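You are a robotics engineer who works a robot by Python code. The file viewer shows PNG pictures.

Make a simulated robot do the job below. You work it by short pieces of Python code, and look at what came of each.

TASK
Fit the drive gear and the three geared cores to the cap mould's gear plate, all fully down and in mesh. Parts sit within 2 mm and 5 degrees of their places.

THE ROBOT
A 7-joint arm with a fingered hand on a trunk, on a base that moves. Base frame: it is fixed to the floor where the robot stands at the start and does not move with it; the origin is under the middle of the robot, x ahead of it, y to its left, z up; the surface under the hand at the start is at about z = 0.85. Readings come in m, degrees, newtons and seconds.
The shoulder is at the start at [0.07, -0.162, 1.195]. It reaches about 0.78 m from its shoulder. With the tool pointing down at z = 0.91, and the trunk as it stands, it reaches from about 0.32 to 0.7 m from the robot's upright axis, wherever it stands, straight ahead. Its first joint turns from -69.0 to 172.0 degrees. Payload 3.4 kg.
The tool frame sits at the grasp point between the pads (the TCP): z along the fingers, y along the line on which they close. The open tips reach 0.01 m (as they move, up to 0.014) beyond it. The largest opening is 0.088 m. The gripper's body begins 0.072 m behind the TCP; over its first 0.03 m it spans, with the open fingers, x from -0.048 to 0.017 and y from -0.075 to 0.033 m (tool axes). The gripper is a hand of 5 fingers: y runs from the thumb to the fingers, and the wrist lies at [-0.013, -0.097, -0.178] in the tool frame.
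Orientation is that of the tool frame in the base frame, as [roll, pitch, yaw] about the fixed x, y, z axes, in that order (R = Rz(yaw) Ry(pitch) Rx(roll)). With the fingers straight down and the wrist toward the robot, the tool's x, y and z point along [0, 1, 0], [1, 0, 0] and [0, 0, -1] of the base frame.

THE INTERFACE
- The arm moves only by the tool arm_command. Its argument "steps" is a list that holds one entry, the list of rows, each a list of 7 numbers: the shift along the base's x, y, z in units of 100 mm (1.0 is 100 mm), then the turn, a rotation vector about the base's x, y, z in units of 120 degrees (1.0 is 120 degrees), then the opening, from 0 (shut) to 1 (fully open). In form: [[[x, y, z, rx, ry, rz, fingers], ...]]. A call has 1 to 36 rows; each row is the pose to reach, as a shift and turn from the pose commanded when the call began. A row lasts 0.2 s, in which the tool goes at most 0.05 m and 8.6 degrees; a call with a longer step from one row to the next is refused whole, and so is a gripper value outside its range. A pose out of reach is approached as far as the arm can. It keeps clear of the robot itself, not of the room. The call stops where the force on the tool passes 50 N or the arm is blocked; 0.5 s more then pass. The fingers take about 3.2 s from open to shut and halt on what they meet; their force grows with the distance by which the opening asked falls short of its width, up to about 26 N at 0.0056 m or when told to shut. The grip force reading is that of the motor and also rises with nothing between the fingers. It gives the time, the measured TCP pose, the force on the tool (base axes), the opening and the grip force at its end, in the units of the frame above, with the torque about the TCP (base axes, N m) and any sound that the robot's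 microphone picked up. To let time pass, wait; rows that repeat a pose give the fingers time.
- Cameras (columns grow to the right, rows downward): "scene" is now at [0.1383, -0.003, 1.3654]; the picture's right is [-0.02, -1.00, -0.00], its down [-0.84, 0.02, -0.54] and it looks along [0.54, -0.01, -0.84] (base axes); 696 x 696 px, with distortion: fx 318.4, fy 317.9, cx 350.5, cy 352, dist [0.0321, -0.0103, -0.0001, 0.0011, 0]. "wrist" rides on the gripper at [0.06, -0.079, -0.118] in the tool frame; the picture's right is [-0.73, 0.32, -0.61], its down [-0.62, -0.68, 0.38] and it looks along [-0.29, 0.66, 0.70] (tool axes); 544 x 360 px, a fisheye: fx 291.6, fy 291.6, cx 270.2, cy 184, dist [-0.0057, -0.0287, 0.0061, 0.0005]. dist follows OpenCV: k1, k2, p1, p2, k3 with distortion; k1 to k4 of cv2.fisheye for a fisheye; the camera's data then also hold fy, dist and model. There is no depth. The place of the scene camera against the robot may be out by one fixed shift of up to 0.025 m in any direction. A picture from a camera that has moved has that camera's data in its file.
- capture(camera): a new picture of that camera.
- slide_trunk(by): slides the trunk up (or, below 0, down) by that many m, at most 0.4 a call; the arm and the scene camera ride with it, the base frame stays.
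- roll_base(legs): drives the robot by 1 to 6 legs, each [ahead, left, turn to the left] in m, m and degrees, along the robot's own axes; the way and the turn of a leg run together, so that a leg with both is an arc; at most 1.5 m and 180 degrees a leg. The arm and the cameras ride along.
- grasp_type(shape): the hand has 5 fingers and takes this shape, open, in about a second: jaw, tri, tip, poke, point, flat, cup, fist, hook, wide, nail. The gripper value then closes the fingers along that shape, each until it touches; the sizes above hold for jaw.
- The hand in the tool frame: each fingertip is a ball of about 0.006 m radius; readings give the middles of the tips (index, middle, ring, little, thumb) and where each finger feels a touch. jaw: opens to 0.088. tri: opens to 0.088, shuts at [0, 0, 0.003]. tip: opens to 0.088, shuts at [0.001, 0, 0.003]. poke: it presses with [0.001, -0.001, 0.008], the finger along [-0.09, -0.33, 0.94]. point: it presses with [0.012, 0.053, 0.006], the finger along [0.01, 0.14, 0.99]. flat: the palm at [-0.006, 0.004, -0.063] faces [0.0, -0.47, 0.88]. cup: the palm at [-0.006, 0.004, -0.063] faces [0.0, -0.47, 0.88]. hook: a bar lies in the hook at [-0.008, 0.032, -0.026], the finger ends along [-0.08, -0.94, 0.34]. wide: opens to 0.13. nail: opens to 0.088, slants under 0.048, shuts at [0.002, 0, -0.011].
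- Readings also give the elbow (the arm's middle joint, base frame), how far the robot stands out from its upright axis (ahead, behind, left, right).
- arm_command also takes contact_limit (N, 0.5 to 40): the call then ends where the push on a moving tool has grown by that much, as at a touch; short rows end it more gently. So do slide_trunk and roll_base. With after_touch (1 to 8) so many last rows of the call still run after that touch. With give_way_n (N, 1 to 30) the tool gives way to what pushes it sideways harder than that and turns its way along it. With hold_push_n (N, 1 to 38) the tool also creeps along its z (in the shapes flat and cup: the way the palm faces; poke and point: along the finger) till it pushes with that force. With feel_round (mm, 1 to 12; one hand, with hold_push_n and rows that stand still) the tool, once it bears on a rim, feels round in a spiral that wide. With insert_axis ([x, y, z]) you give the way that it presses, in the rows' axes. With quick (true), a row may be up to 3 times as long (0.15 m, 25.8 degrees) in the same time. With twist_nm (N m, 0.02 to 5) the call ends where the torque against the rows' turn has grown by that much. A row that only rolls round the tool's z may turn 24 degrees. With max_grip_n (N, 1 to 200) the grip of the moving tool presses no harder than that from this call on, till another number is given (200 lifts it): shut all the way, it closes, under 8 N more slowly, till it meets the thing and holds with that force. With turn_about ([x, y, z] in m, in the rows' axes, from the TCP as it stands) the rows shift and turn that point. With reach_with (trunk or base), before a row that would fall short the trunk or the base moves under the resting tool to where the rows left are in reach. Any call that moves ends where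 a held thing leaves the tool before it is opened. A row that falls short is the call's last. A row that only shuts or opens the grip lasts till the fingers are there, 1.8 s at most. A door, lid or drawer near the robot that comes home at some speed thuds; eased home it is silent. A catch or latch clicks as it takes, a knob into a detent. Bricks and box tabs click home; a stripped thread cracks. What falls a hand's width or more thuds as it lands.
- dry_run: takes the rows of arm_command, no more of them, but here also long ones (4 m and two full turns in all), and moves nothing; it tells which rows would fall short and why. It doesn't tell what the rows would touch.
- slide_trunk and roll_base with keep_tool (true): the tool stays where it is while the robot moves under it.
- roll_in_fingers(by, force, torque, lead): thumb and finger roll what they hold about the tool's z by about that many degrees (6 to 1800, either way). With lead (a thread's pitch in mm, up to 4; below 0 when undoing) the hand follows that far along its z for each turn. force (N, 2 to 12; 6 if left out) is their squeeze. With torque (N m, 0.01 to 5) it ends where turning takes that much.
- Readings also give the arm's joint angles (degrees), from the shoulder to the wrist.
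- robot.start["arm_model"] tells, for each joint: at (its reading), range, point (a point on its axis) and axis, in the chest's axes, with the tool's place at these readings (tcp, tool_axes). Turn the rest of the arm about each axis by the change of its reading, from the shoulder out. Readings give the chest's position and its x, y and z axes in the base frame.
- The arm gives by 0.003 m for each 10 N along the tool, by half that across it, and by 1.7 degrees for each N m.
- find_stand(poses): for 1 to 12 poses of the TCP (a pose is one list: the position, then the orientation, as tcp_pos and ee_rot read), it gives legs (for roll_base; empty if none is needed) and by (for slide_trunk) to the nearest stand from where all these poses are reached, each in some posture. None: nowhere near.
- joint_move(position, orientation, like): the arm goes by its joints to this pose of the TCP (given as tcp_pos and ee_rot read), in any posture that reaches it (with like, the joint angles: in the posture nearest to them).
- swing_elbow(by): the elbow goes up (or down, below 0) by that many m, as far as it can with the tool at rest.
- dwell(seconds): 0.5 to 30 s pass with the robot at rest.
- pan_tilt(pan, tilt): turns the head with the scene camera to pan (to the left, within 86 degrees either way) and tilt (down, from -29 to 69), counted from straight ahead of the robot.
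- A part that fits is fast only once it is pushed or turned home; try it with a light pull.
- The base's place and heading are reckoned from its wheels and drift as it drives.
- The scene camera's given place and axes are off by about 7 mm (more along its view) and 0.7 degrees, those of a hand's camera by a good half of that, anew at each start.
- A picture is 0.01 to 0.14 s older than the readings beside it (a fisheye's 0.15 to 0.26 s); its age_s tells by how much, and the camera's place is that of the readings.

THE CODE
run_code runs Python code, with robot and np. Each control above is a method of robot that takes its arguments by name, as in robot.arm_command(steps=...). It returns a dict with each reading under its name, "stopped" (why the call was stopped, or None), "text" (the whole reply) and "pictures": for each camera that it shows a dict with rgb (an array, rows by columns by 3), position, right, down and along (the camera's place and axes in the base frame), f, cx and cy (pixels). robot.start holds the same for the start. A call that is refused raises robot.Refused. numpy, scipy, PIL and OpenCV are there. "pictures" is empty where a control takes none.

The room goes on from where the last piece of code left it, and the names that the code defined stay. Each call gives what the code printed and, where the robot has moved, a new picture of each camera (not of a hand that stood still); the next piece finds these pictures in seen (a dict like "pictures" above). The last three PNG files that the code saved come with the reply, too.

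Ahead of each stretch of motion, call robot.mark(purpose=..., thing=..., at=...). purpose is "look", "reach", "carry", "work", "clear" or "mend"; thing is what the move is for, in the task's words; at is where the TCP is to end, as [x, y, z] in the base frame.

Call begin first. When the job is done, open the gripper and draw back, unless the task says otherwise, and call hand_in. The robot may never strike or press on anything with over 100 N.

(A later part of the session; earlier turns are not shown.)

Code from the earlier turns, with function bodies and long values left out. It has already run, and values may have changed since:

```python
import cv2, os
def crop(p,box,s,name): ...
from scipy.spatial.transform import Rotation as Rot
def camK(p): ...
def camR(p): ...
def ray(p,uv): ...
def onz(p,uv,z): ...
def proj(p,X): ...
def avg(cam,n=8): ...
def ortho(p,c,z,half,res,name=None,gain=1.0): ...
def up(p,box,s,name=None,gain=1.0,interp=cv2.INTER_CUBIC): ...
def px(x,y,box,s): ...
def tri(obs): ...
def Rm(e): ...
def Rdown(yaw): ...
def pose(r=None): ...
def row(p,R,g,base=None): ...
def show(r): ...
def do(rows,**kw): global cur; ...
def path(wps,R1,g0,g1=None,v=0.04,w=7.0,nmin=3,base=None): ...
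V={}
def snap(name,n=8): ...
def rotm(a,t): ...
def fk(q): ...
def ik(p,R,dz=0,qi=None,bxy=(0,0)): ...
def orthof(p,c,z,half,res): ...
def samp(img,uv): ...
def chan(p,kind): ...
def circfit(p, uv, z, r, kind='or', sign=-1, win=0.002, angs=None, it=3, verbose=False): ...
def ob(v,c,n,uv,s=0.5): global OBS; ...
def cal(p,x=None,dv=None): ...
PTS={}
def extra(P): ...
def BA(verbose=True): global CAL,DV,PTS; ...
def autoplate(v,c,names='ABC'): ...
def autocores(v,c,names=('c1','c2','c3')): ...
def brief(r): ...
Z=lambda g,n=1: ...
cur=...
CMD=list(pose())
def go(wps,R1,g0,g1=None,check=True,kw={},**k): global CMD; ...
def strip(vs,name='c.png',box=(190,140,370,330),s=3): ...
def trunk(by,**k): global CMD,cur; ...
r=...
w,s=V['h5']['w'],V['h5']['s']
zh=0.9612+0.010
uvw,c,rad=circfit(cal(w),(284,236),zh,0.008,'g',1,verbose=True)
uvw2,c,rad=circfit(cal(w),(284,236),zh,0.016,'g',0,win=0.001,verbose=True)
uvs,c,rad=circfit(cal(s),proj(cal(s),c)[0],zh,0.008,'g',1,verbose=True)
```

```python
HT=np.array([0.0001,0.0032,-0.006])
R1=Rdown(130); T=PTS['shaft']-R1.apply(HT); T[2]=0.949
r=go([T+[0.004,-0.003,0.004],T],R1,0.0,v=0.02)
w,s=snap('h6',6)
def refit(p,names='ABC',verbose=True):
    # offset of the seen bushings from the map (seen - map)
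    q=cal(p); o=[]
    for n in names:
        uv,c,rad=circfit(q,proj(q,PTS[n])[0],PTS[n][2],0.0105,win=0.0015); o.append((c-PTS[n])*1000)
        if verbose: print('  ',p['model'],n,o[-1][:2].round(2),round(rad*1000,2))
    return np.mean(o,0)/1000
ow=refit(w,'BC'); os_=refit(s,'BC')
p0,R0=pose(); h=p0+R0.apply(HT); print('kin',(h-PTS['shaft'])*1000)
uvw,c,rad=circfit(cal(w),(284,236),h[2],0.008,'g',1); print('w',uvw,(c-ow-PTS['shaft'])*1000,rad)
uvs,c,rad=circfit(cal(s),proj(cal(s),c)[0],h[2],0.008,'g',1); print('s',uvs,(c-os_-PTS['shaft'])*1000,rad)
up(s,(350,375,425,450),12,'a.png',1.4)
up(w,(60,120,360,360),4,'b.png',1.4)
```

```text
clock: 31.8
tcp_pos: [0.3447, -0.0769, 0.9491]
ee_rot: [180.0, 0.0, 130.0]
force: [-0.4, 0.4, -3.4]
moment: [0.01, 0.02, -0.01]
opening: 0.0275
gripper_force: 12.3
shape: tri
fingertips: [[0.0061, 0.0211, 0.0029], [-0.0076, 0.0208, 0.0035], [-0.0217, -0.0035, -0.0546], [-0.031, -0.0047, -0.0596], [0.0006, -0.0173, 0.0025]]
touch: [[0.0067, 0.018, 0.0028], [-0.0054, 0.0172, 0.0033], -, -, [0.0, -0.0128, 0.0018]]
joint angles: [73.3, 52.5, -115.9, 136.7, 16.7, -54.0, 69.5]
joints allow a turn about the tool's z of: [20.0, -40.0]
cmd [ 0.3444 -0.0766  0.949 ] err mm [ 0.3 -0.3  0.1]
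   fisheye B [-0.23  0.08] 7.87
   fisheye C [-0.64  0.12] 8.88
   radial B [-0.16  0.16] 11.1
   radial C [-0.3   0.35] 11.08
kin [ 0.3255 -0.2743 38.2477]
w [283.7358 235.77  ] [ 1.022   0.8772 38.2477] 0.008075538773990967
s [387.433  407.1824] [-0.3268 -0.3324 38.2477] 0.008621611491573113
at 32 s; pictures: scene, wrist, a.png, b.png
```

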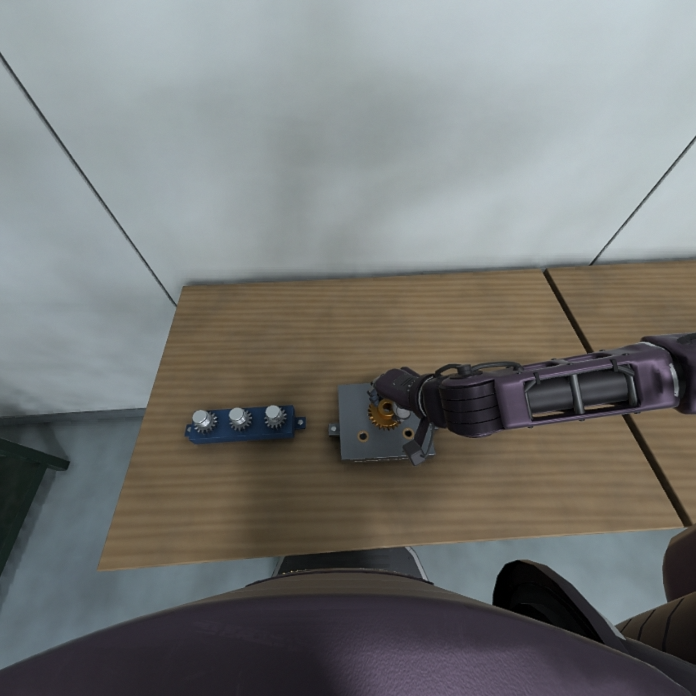

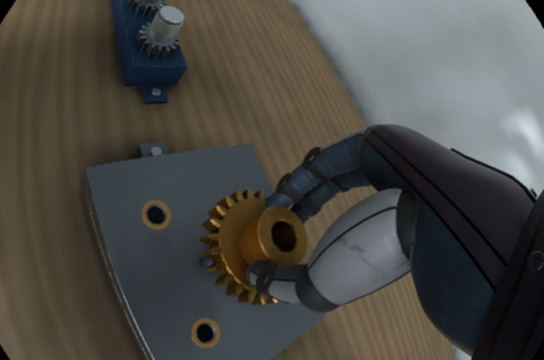

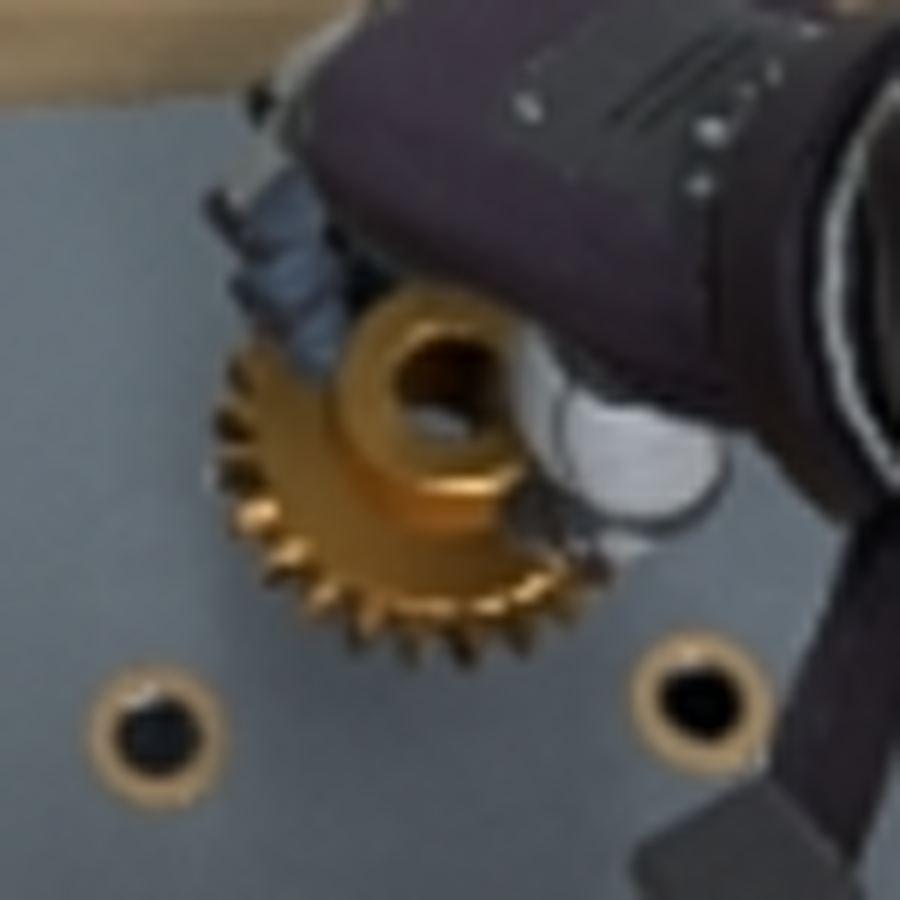

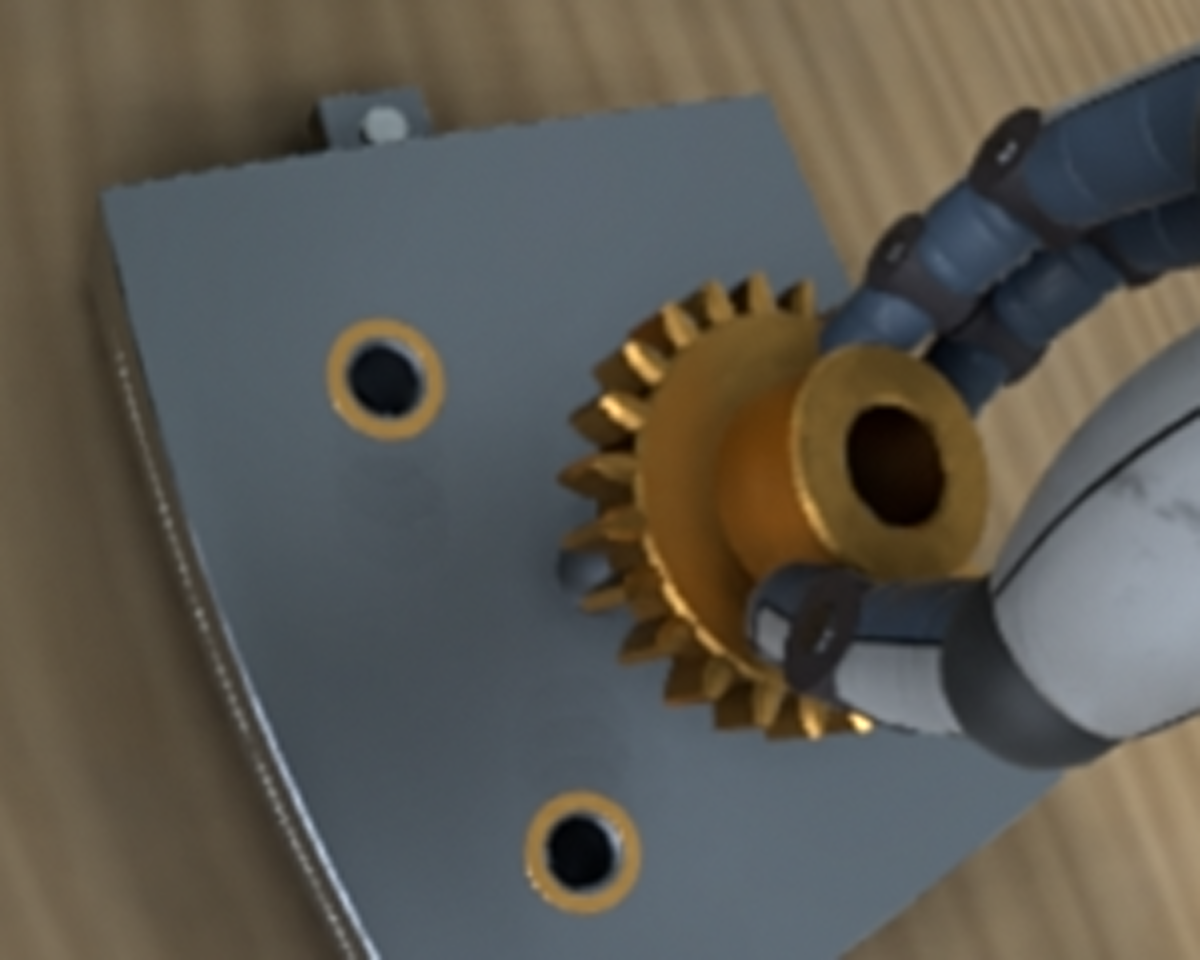

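```python
def ringfit(q,n):
    im,X,Y=orthof(q,PTS[n],PTS[n][2],0.016,0.0002)
    o=im[...,0]-im[...,2]; g=(np.arange(121)-60)*0.0002; rr=np.hypot(*np.meshgrid(g,g))
    t=((rr>0.008)&(rr<0.0105)).astype(np.float32)
    m=cv2.matchTemplate(o,t,cv2.TM_CCOEFF_NORMED); i,j=np.unravel_index(m.argmax(),m.shape)
    c=[X[i+60,j+60],Y[i+60,j+60],PTS[n][2]]
    return circfit(q,proj(q,c)[0],PTS[n][2],0.0106,win=0.0012,it=2)
def refit(p,names='ABC',verbose=True):
    q=cal(p); o=[]
    for n in names:
        uv,c,rad=ringfit(q,n); o.append((c-PTS[n])*1000)
        if verbose: print('  ',p['model'],n,o[-1][:2].round(2),round(rad*1000,2))
    return np.mean(o,0)/1000
ow=refit(w,'BC')
print(proj(cal(w),[PTS['B'],PTS['C']]),px(385,379,(60,120),4),px(582,851,(60,120),4))
w_=avg('wrist',3); refit(w_,'BC'); print(w['position'],w_['position'],w_['age_s'])
ortho(cal(w),PTS['shaft'],0.8832,0.07,0.00014,'a.png',1.4)
```

```text
fisheye B [-4.64  1.81] 10.25
   fisheye C [-4.41  3.12] 10.23
[[163.0923 215.4707]
 [212.8416 334.4369]] (155.875, 214.375) (205.125, 332.375)
   fisheye B [-4.65  1.81] 10.25
   fisheye C [-4.42  3.12] 10.25
[ 0.2455 -0.0802  1.0655] [ 0.2455 -0.0802  1.0655] 0.197
at 32 s; pictures: a.png
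```

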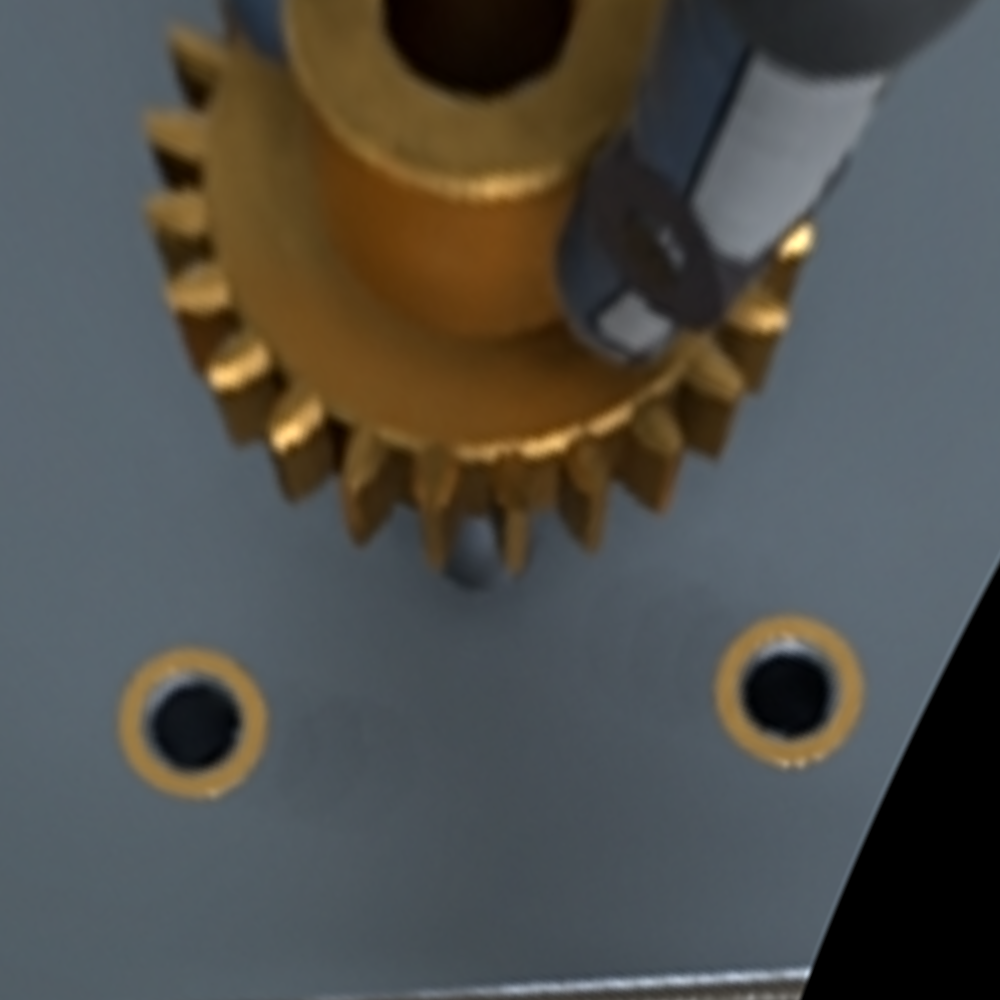

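```python
r=robot.dwell(seconds=0.5); cur=r; brief(r)
w,s=snap('h7',6)
ow=refit(w,'BC'); os_=refit(s,'BC')
p0,R0=pose(); h=p0+R0.apply(HT); print('kin',(h-PTS['shaft'])*1000)
uvw,c,rad=circfit(cal(w),(284,236),h[2],0.008,'g',1); print('w',uvw,(c-ow-PTS['shaft'])*1000,rad)
uvs,c,rad=circfit(cal(s),proj(cal(s),c)[0],h[2],0.008,'or',1); print('s',uvs,(c-os_-PTS['shaft'])*1000,rad)
up(s,(350,375,425,450),12,'a.png',1.4)
up(w,(60,120,360,360),4,'b.png',1.4)
up(w,(100,0,220,120),8,'c.png',1.4)
```

```text
clock: 32.3
tcp_pos: [0.3447, -0.0769, 0.9491]
ee_rot: [179.9, -0.1, 130.1]
force: [-0.1, -0.6, -3.4]
mean force: [0.14, -0.28, -3.54]
moment: [0.0, -0.01, 0.01]
opening: 0.0275
gripper_force: 12.3
shape: tri
fingertips: [[0.0061, 0.0211, 0.0029], [-0.0076, 0.0208, 0.0035], [-0.0217, -0.0035, -0.0546], [-0.031, -0.0047, -0.0596], [0.0006, -0.0173, 0.0025]]
touch: [[0.0063, 0.0181, 0.0024], [-0.0053, 0.0179, 0.0031], -, -, [0.0004, -0.0131, 0.002]]
joint angles: [73.4, 52.5, -116.0, 136.7, 16.8, -53.9, 69.4]
   fisheye B [0.14 0.77] 10.41
   fisheye C [-0.13  0.68] 10.42
   radial B [-0.16  0.21] 11.13
   radial C [-0.19  0.27] 11.04
kin [ 0.3205 -0.2849 38.2535]
w [283.7311 235.7874] [ 0.682   0.1918 38.2535] 0.008107624171429278
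s [386.3024 407.244 ] [-0.4744  1.4861 38.2535] 0.007121675716410511
at 32 s; pictures: scene, wrist, a.png, b.png, c.png
```

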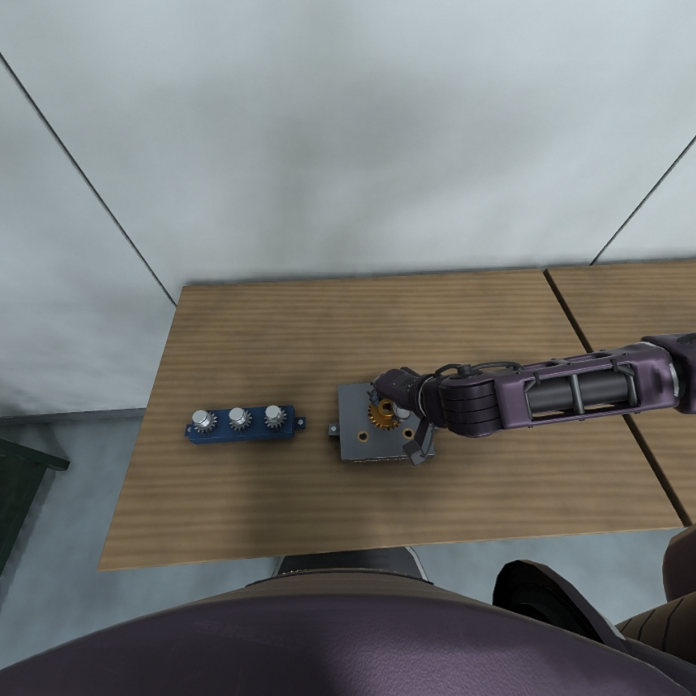

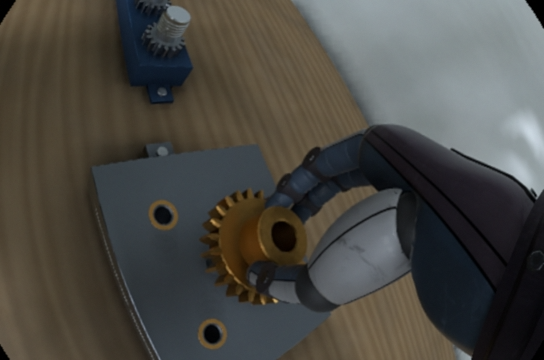

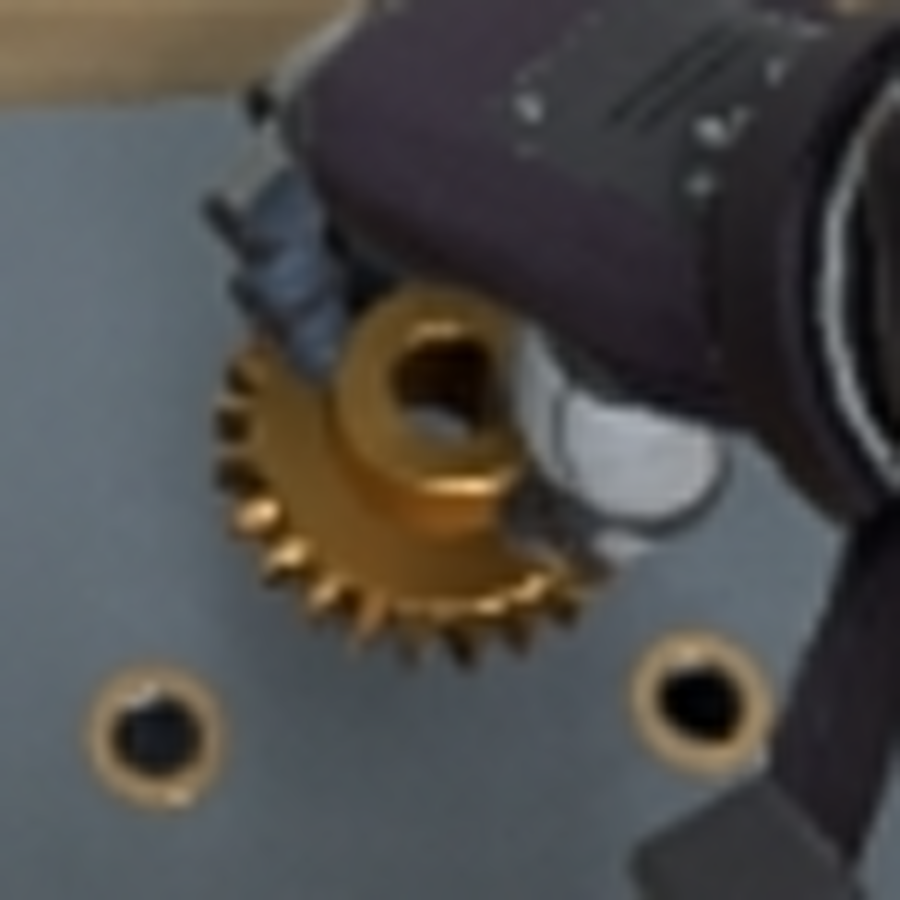

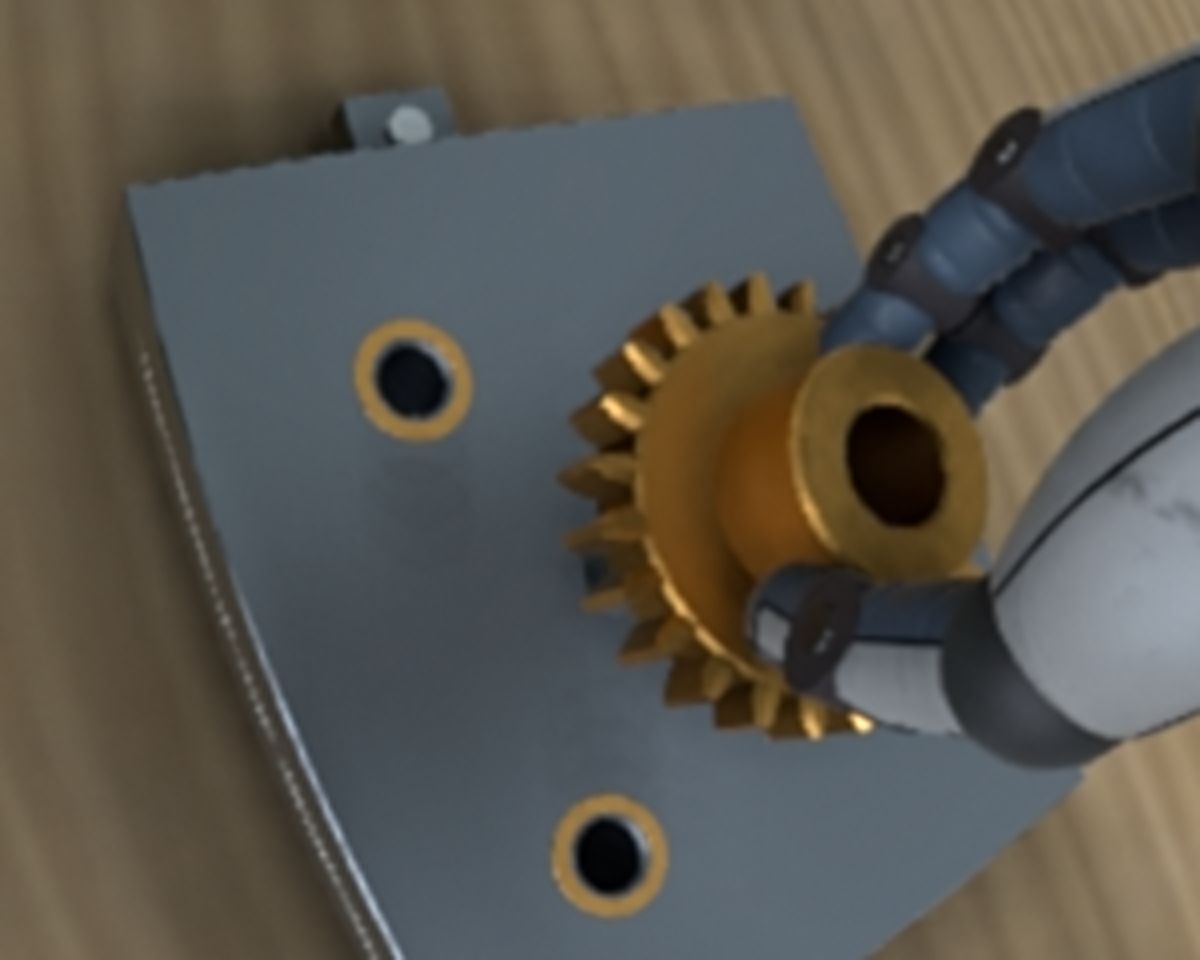

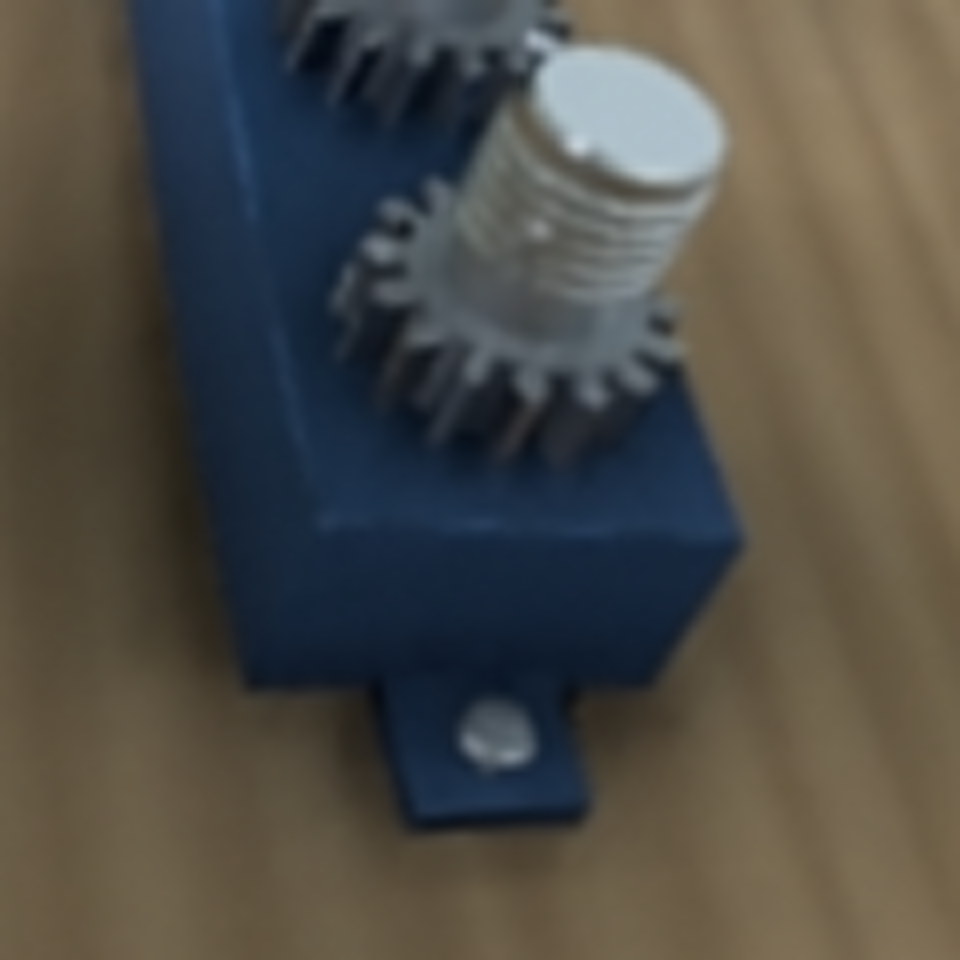

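```python
def line(T,R1=None,g=0.0,step=0.002,wstep=2.0,hold=0,**kw):
    global CMD
    p0,R0=CMD; R1=R0 if R1 is None else R1; T=np.array(T,float); rv=(R1*R0.inv()).as_rotvec()
    n=int(max(1,np.ceil(np.linalg.norm(T-p0)/step),np.ceil(np.degrees(np.linalg.norm(rv))/wstep)))
    rows=[row(p0+(T-p0)*k/n,Rot.from_rotvec(rv*k/n)*R0,g,(p0,R0)) for k in range(1,n+1)]
    r=do(rows+[rows[-1]]*hold,**kw)
    CMD=list(pose()) if (r['stopped'] or 'commanded pose is now' in r['text']) else [T,R1]
    brief(r); print('cmd',CMD[0],'err mm',((pose()[0]-CMD[0])*1000).round(1)); return r
r=line([CMD[0][0]-0.0005,CMD[0][1],0.905],step=0.0022,contact_limit=5,hold=2)
w,s=snap('h8',6)
up(s,(350,375,425,450),12,'a.png',1.4)
up(w,(120,120,400,360),4,'b.png',1.4)
```

```text
clock: 37.0
tcp_pos: [0.3447, -0.0762, 0.9057]
ee_rot: [179.9, 0.0, 130.0]
force: [1.3, -3.1, -0.8]
mean force: [1.03, -2.35, -0.9]
moment: [-0.01, 0.03, -0.01]
opening: 0.0268
gripper_force: 11.7
shape: tri
fingertips: [[0.0061, 0.0211, 0.0029], [-0.0076, 0.0208, 0.0035], [-0.0217, -0.0035, -0.0546], [-0.031, -0.0047, -0.0596], [-0.0004, -0.0168, 0.0016]]
touch: [[0.006, 0.0185, 0.003], [-0.0053, 0.0181, 0.003], -, -, [-0.0007, -0.0129, 0.0019]]
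joint angles: [66.6, 50.3, -116.8, 130.0, 9.1, -50.6, 71.8]
joints allow a turn about the tool's z of: [30.0, -40.0]
cmd [ 0.3439 -0.0766  0.905 ] err mm [0.8 0.4 0.7]
at 37 s; pictures: scene, wrist, a.png, b.png
```

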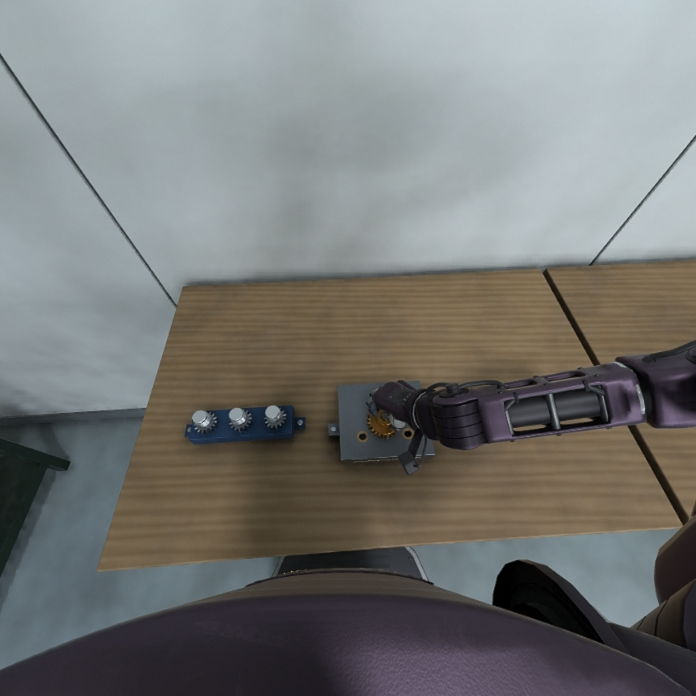

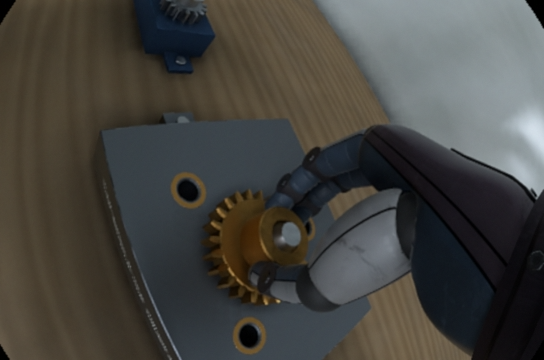

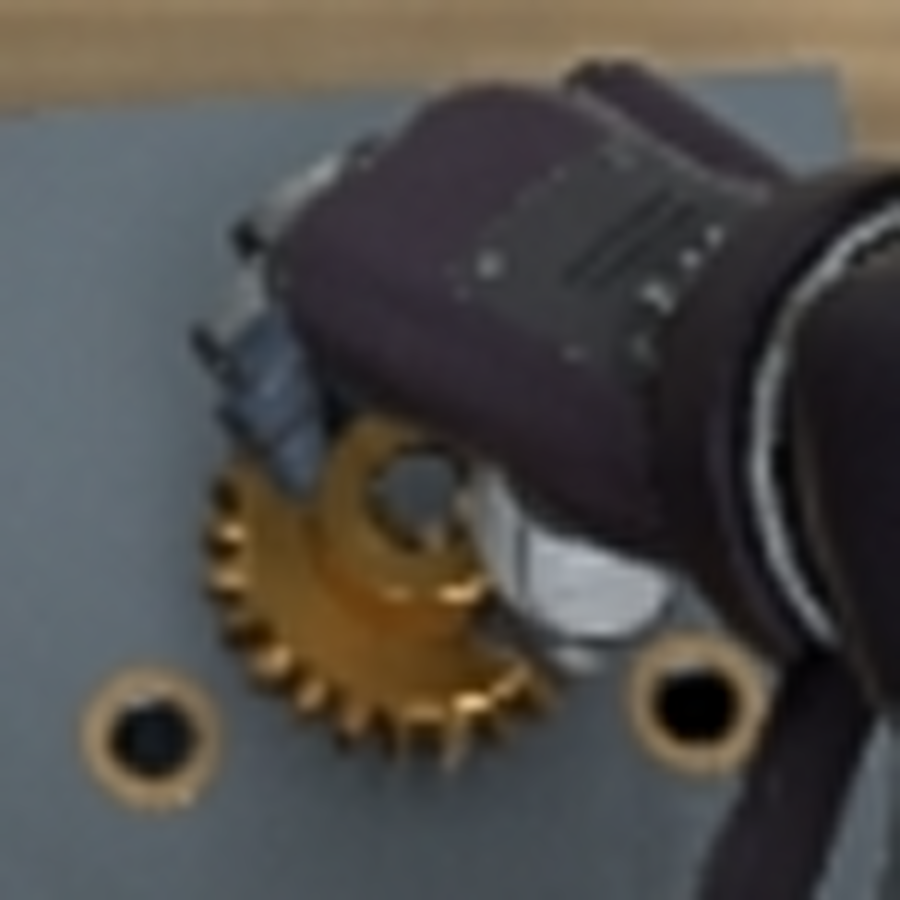

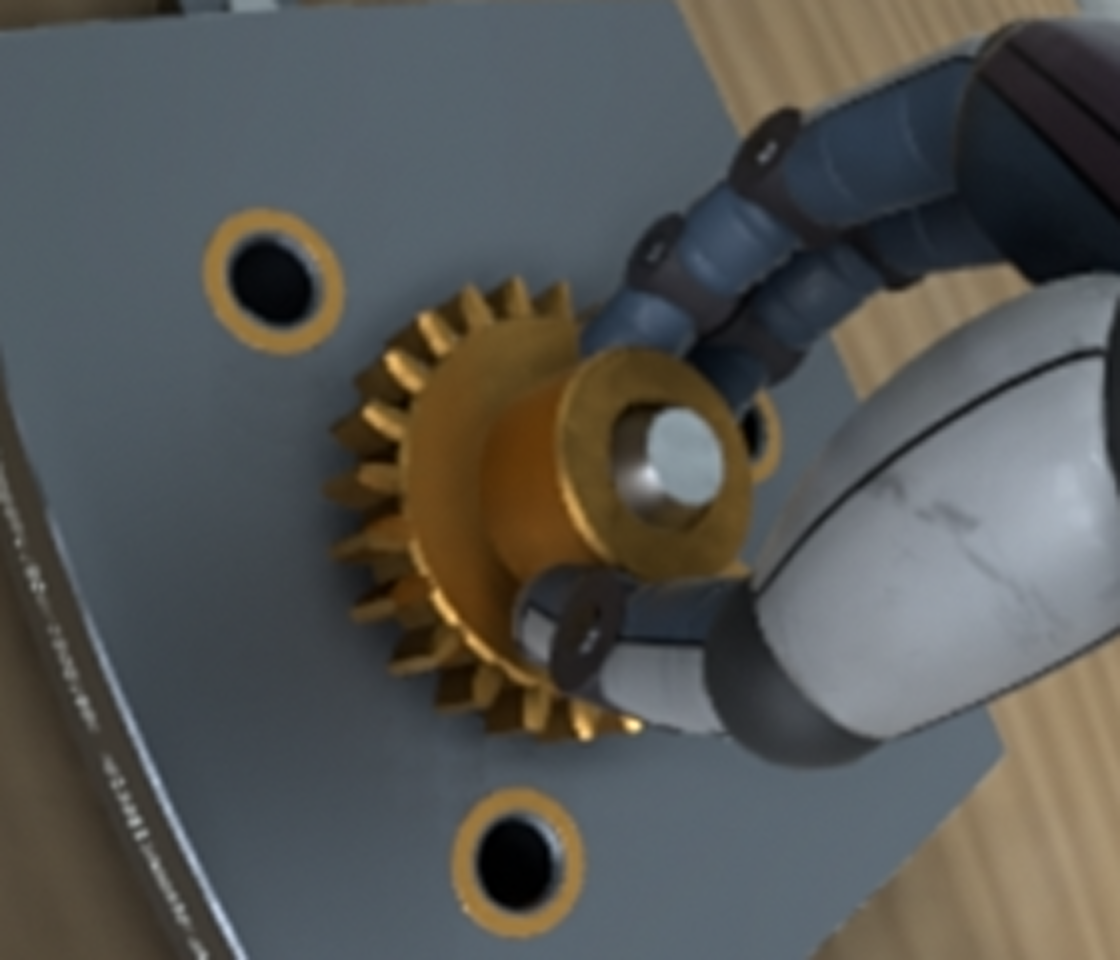

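```python
robot.mark(purpose='work',thing='drive gear',at=[0.3442,-0.0772,0.903])
r=line(CMD[0]+[0.0003,-0.0006,-0.0028],step=0.001,contact_limit=8,hold=2)
w,s=snap('h9',6)
ow=refit(w,'BC'); refit(V['h8']['w'],'BC')
strip(('h8','h9'),s=4,box=(160,150,360,360))
```

```text
clock: 38.2
tcp_pos: [0.3438, -0.0778, 0.9054]
ee_rot: [179.8, 0.0, 130.0]
force: [1.0, -3.1, 5.5]
mean force: [1.59, -2.32, 4.77]
moment: [-0.02, -0.06, -0.05]
opening: 0.0268
gripper_force: 11.7
shape: tri
fingertips: [[0.0061, 0.0211, 0.0029], [-0.0076, 0.0208, 0.0035], [-0.0217, -0.0035, -0.0546], [-0.031, -0.0047, -0.0596], [0.0001, -0.0159, 0.0028]]
touch: [[0.0066, 0.0183, 0.0029], [-0.006, 0.0178, 0.0028], -, -, [-0.0005, -0.0131, 0.0018]]
joint angles: [66.4, 50.4, -116.7, 129.7, 8.9, -50.2, 71.7]
joints allow a turn about the tool's z of: [30.0, -40.0]
cmd [ 0.3442 -0.0772  0.9022] err mm [-0.4 -0.6  3.2]
   fisheye B [-0.71 -0.03] 10.36
   fisheye C [-1.14  0.2 ] 10.32
   fisheye B [-0.24  0.43] 10.38
   fisheye C [-0.73  0.57] 10.35
at 38 s; pictures: scene, wrist, c.png
```

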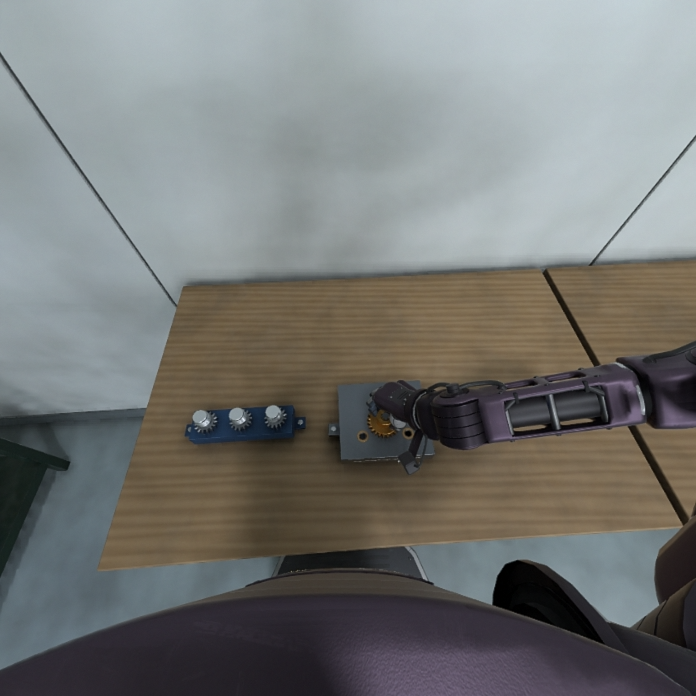

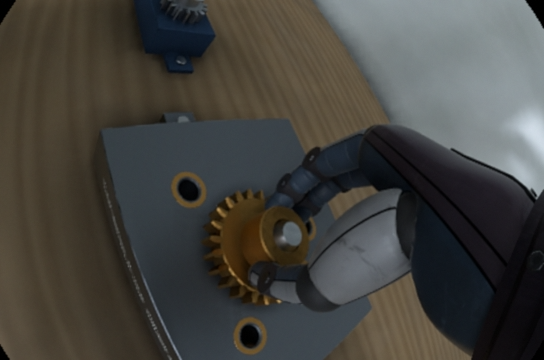

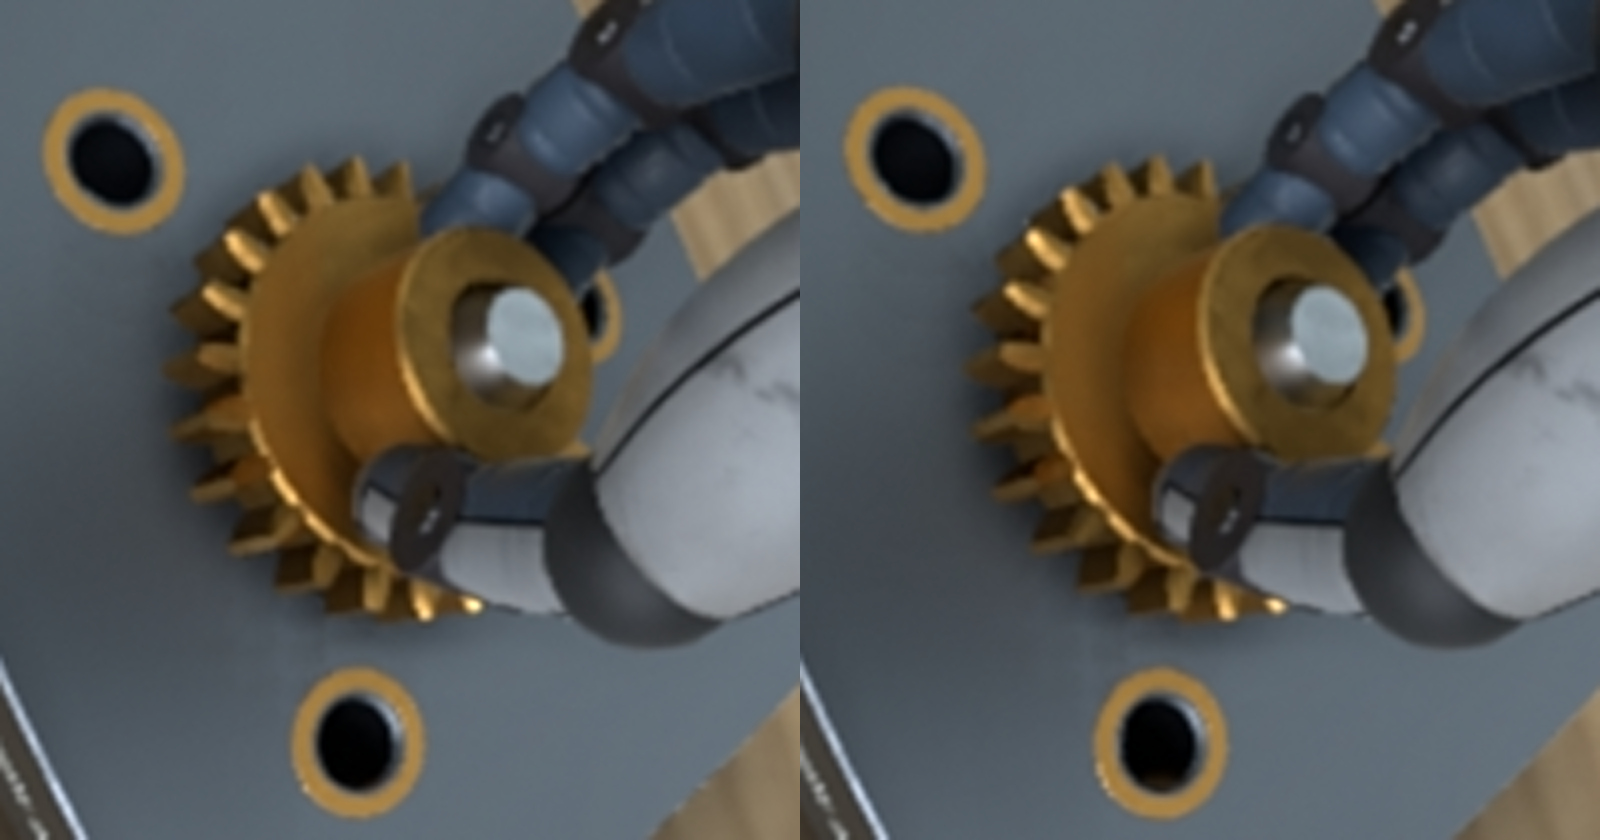

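```python
robot.mark(purpose='clear',thing='drive gear',at=[0.345,-0.076,0.955])
r=line(CMD[0]+[0.0008,0.0008,0.003],g=0.55,step=0.004)
if r['opening']>0.042:
    r=trunk(0.05)
    w,s=snap('h10',6)
    up(w,(100,150,340,360),4,'a.png',1.4)
```

```text
clock: 38.9
tcp_pos: [0.3441, -0.0776, 0.9052]
ee_rot: [179.8, -0.1, 130.2]
force: [-0.6, -1.1, 0.1]
moment: [0.0, 0.02, 0.0]
opening: 0.0347
gripper_force: 0.0
shape: tri
fingertips: [[0.0067, 0.0251, 0.0033], [-0.007, 0.0266, 0.0039], [-0.0207, -0.0042, -0.0542], [-0.031, -0.0047, -0.0596], [-0.0004, -0.0229, 0.0023]]
joint angles: [66.5, 50.4, -116.7, 129.6, 9.2, -50.0, 71.6]
joints allow a turn about the tool's z of: [30.0, -40.0]
cmd [ 0.345  -0.0764  0.9052] err mm [-0.9 -1.2  0. ]
at 39 s; pictures: scene, wrist
```

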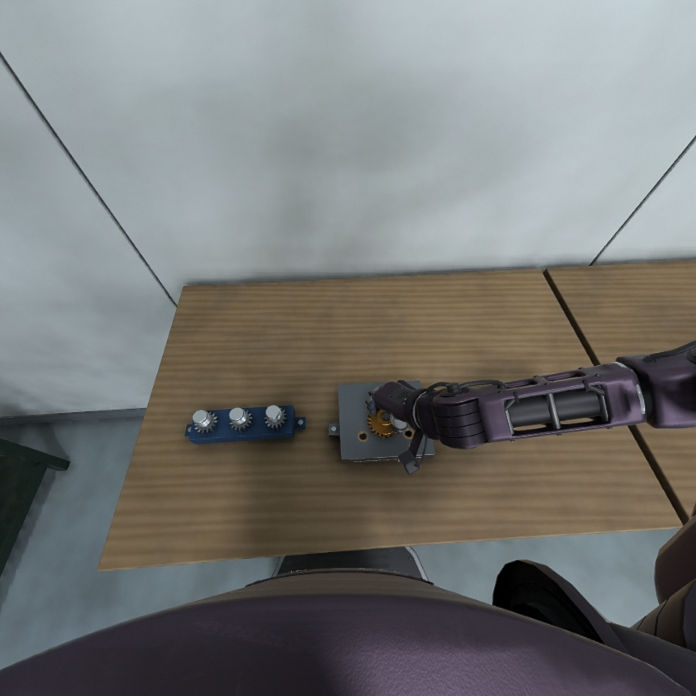

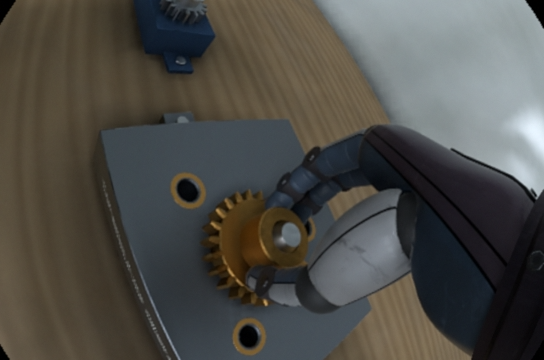

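```python
r=trunk(0.05)
w,s=snap('h10',8)
up(w,(100,150,340,360),4,'a.png',1.4)
refit(w,'BC')
ortho(cal(w),PTS['shaft'],0.8952,0.05,0.0001,'b.png',1.4)
```

```text
clock: 40.3
tcp_pos: [0.345, -0.0764, 0.9549]
ee_rot: [180.0, -0.2, 130.0]
force: [0.2, 0.4, 0.3]
moment: [0.0, 0.05, -0.04]
opening: 0.0483
gripper_force: 0.0
shape: tri
fingertips: [[0.0067, 0.03, 0.0032], [-0.007, 0.0297, 0.0041], [-0.0208, -0.0059, -0.0474], [-0.0309, -0.0069, -0.0517], [-0.0001, -0.0311, 0.0023]]
joint angles: [67.2, 50.2, -117.3, 129.8, 9.3, -50.1, 72.0]
chest dz 0.04870000000000019
cmd [ 0.345  -0.0764  0.9552] err mm [ 0.   0.  -0.3]
   fisheye B [-0.28  1.19] 10.44
   fisheye C [-0.55  1.12] 10.37
at 40 s; pictures: scene, wrist, a.png, b.png
```

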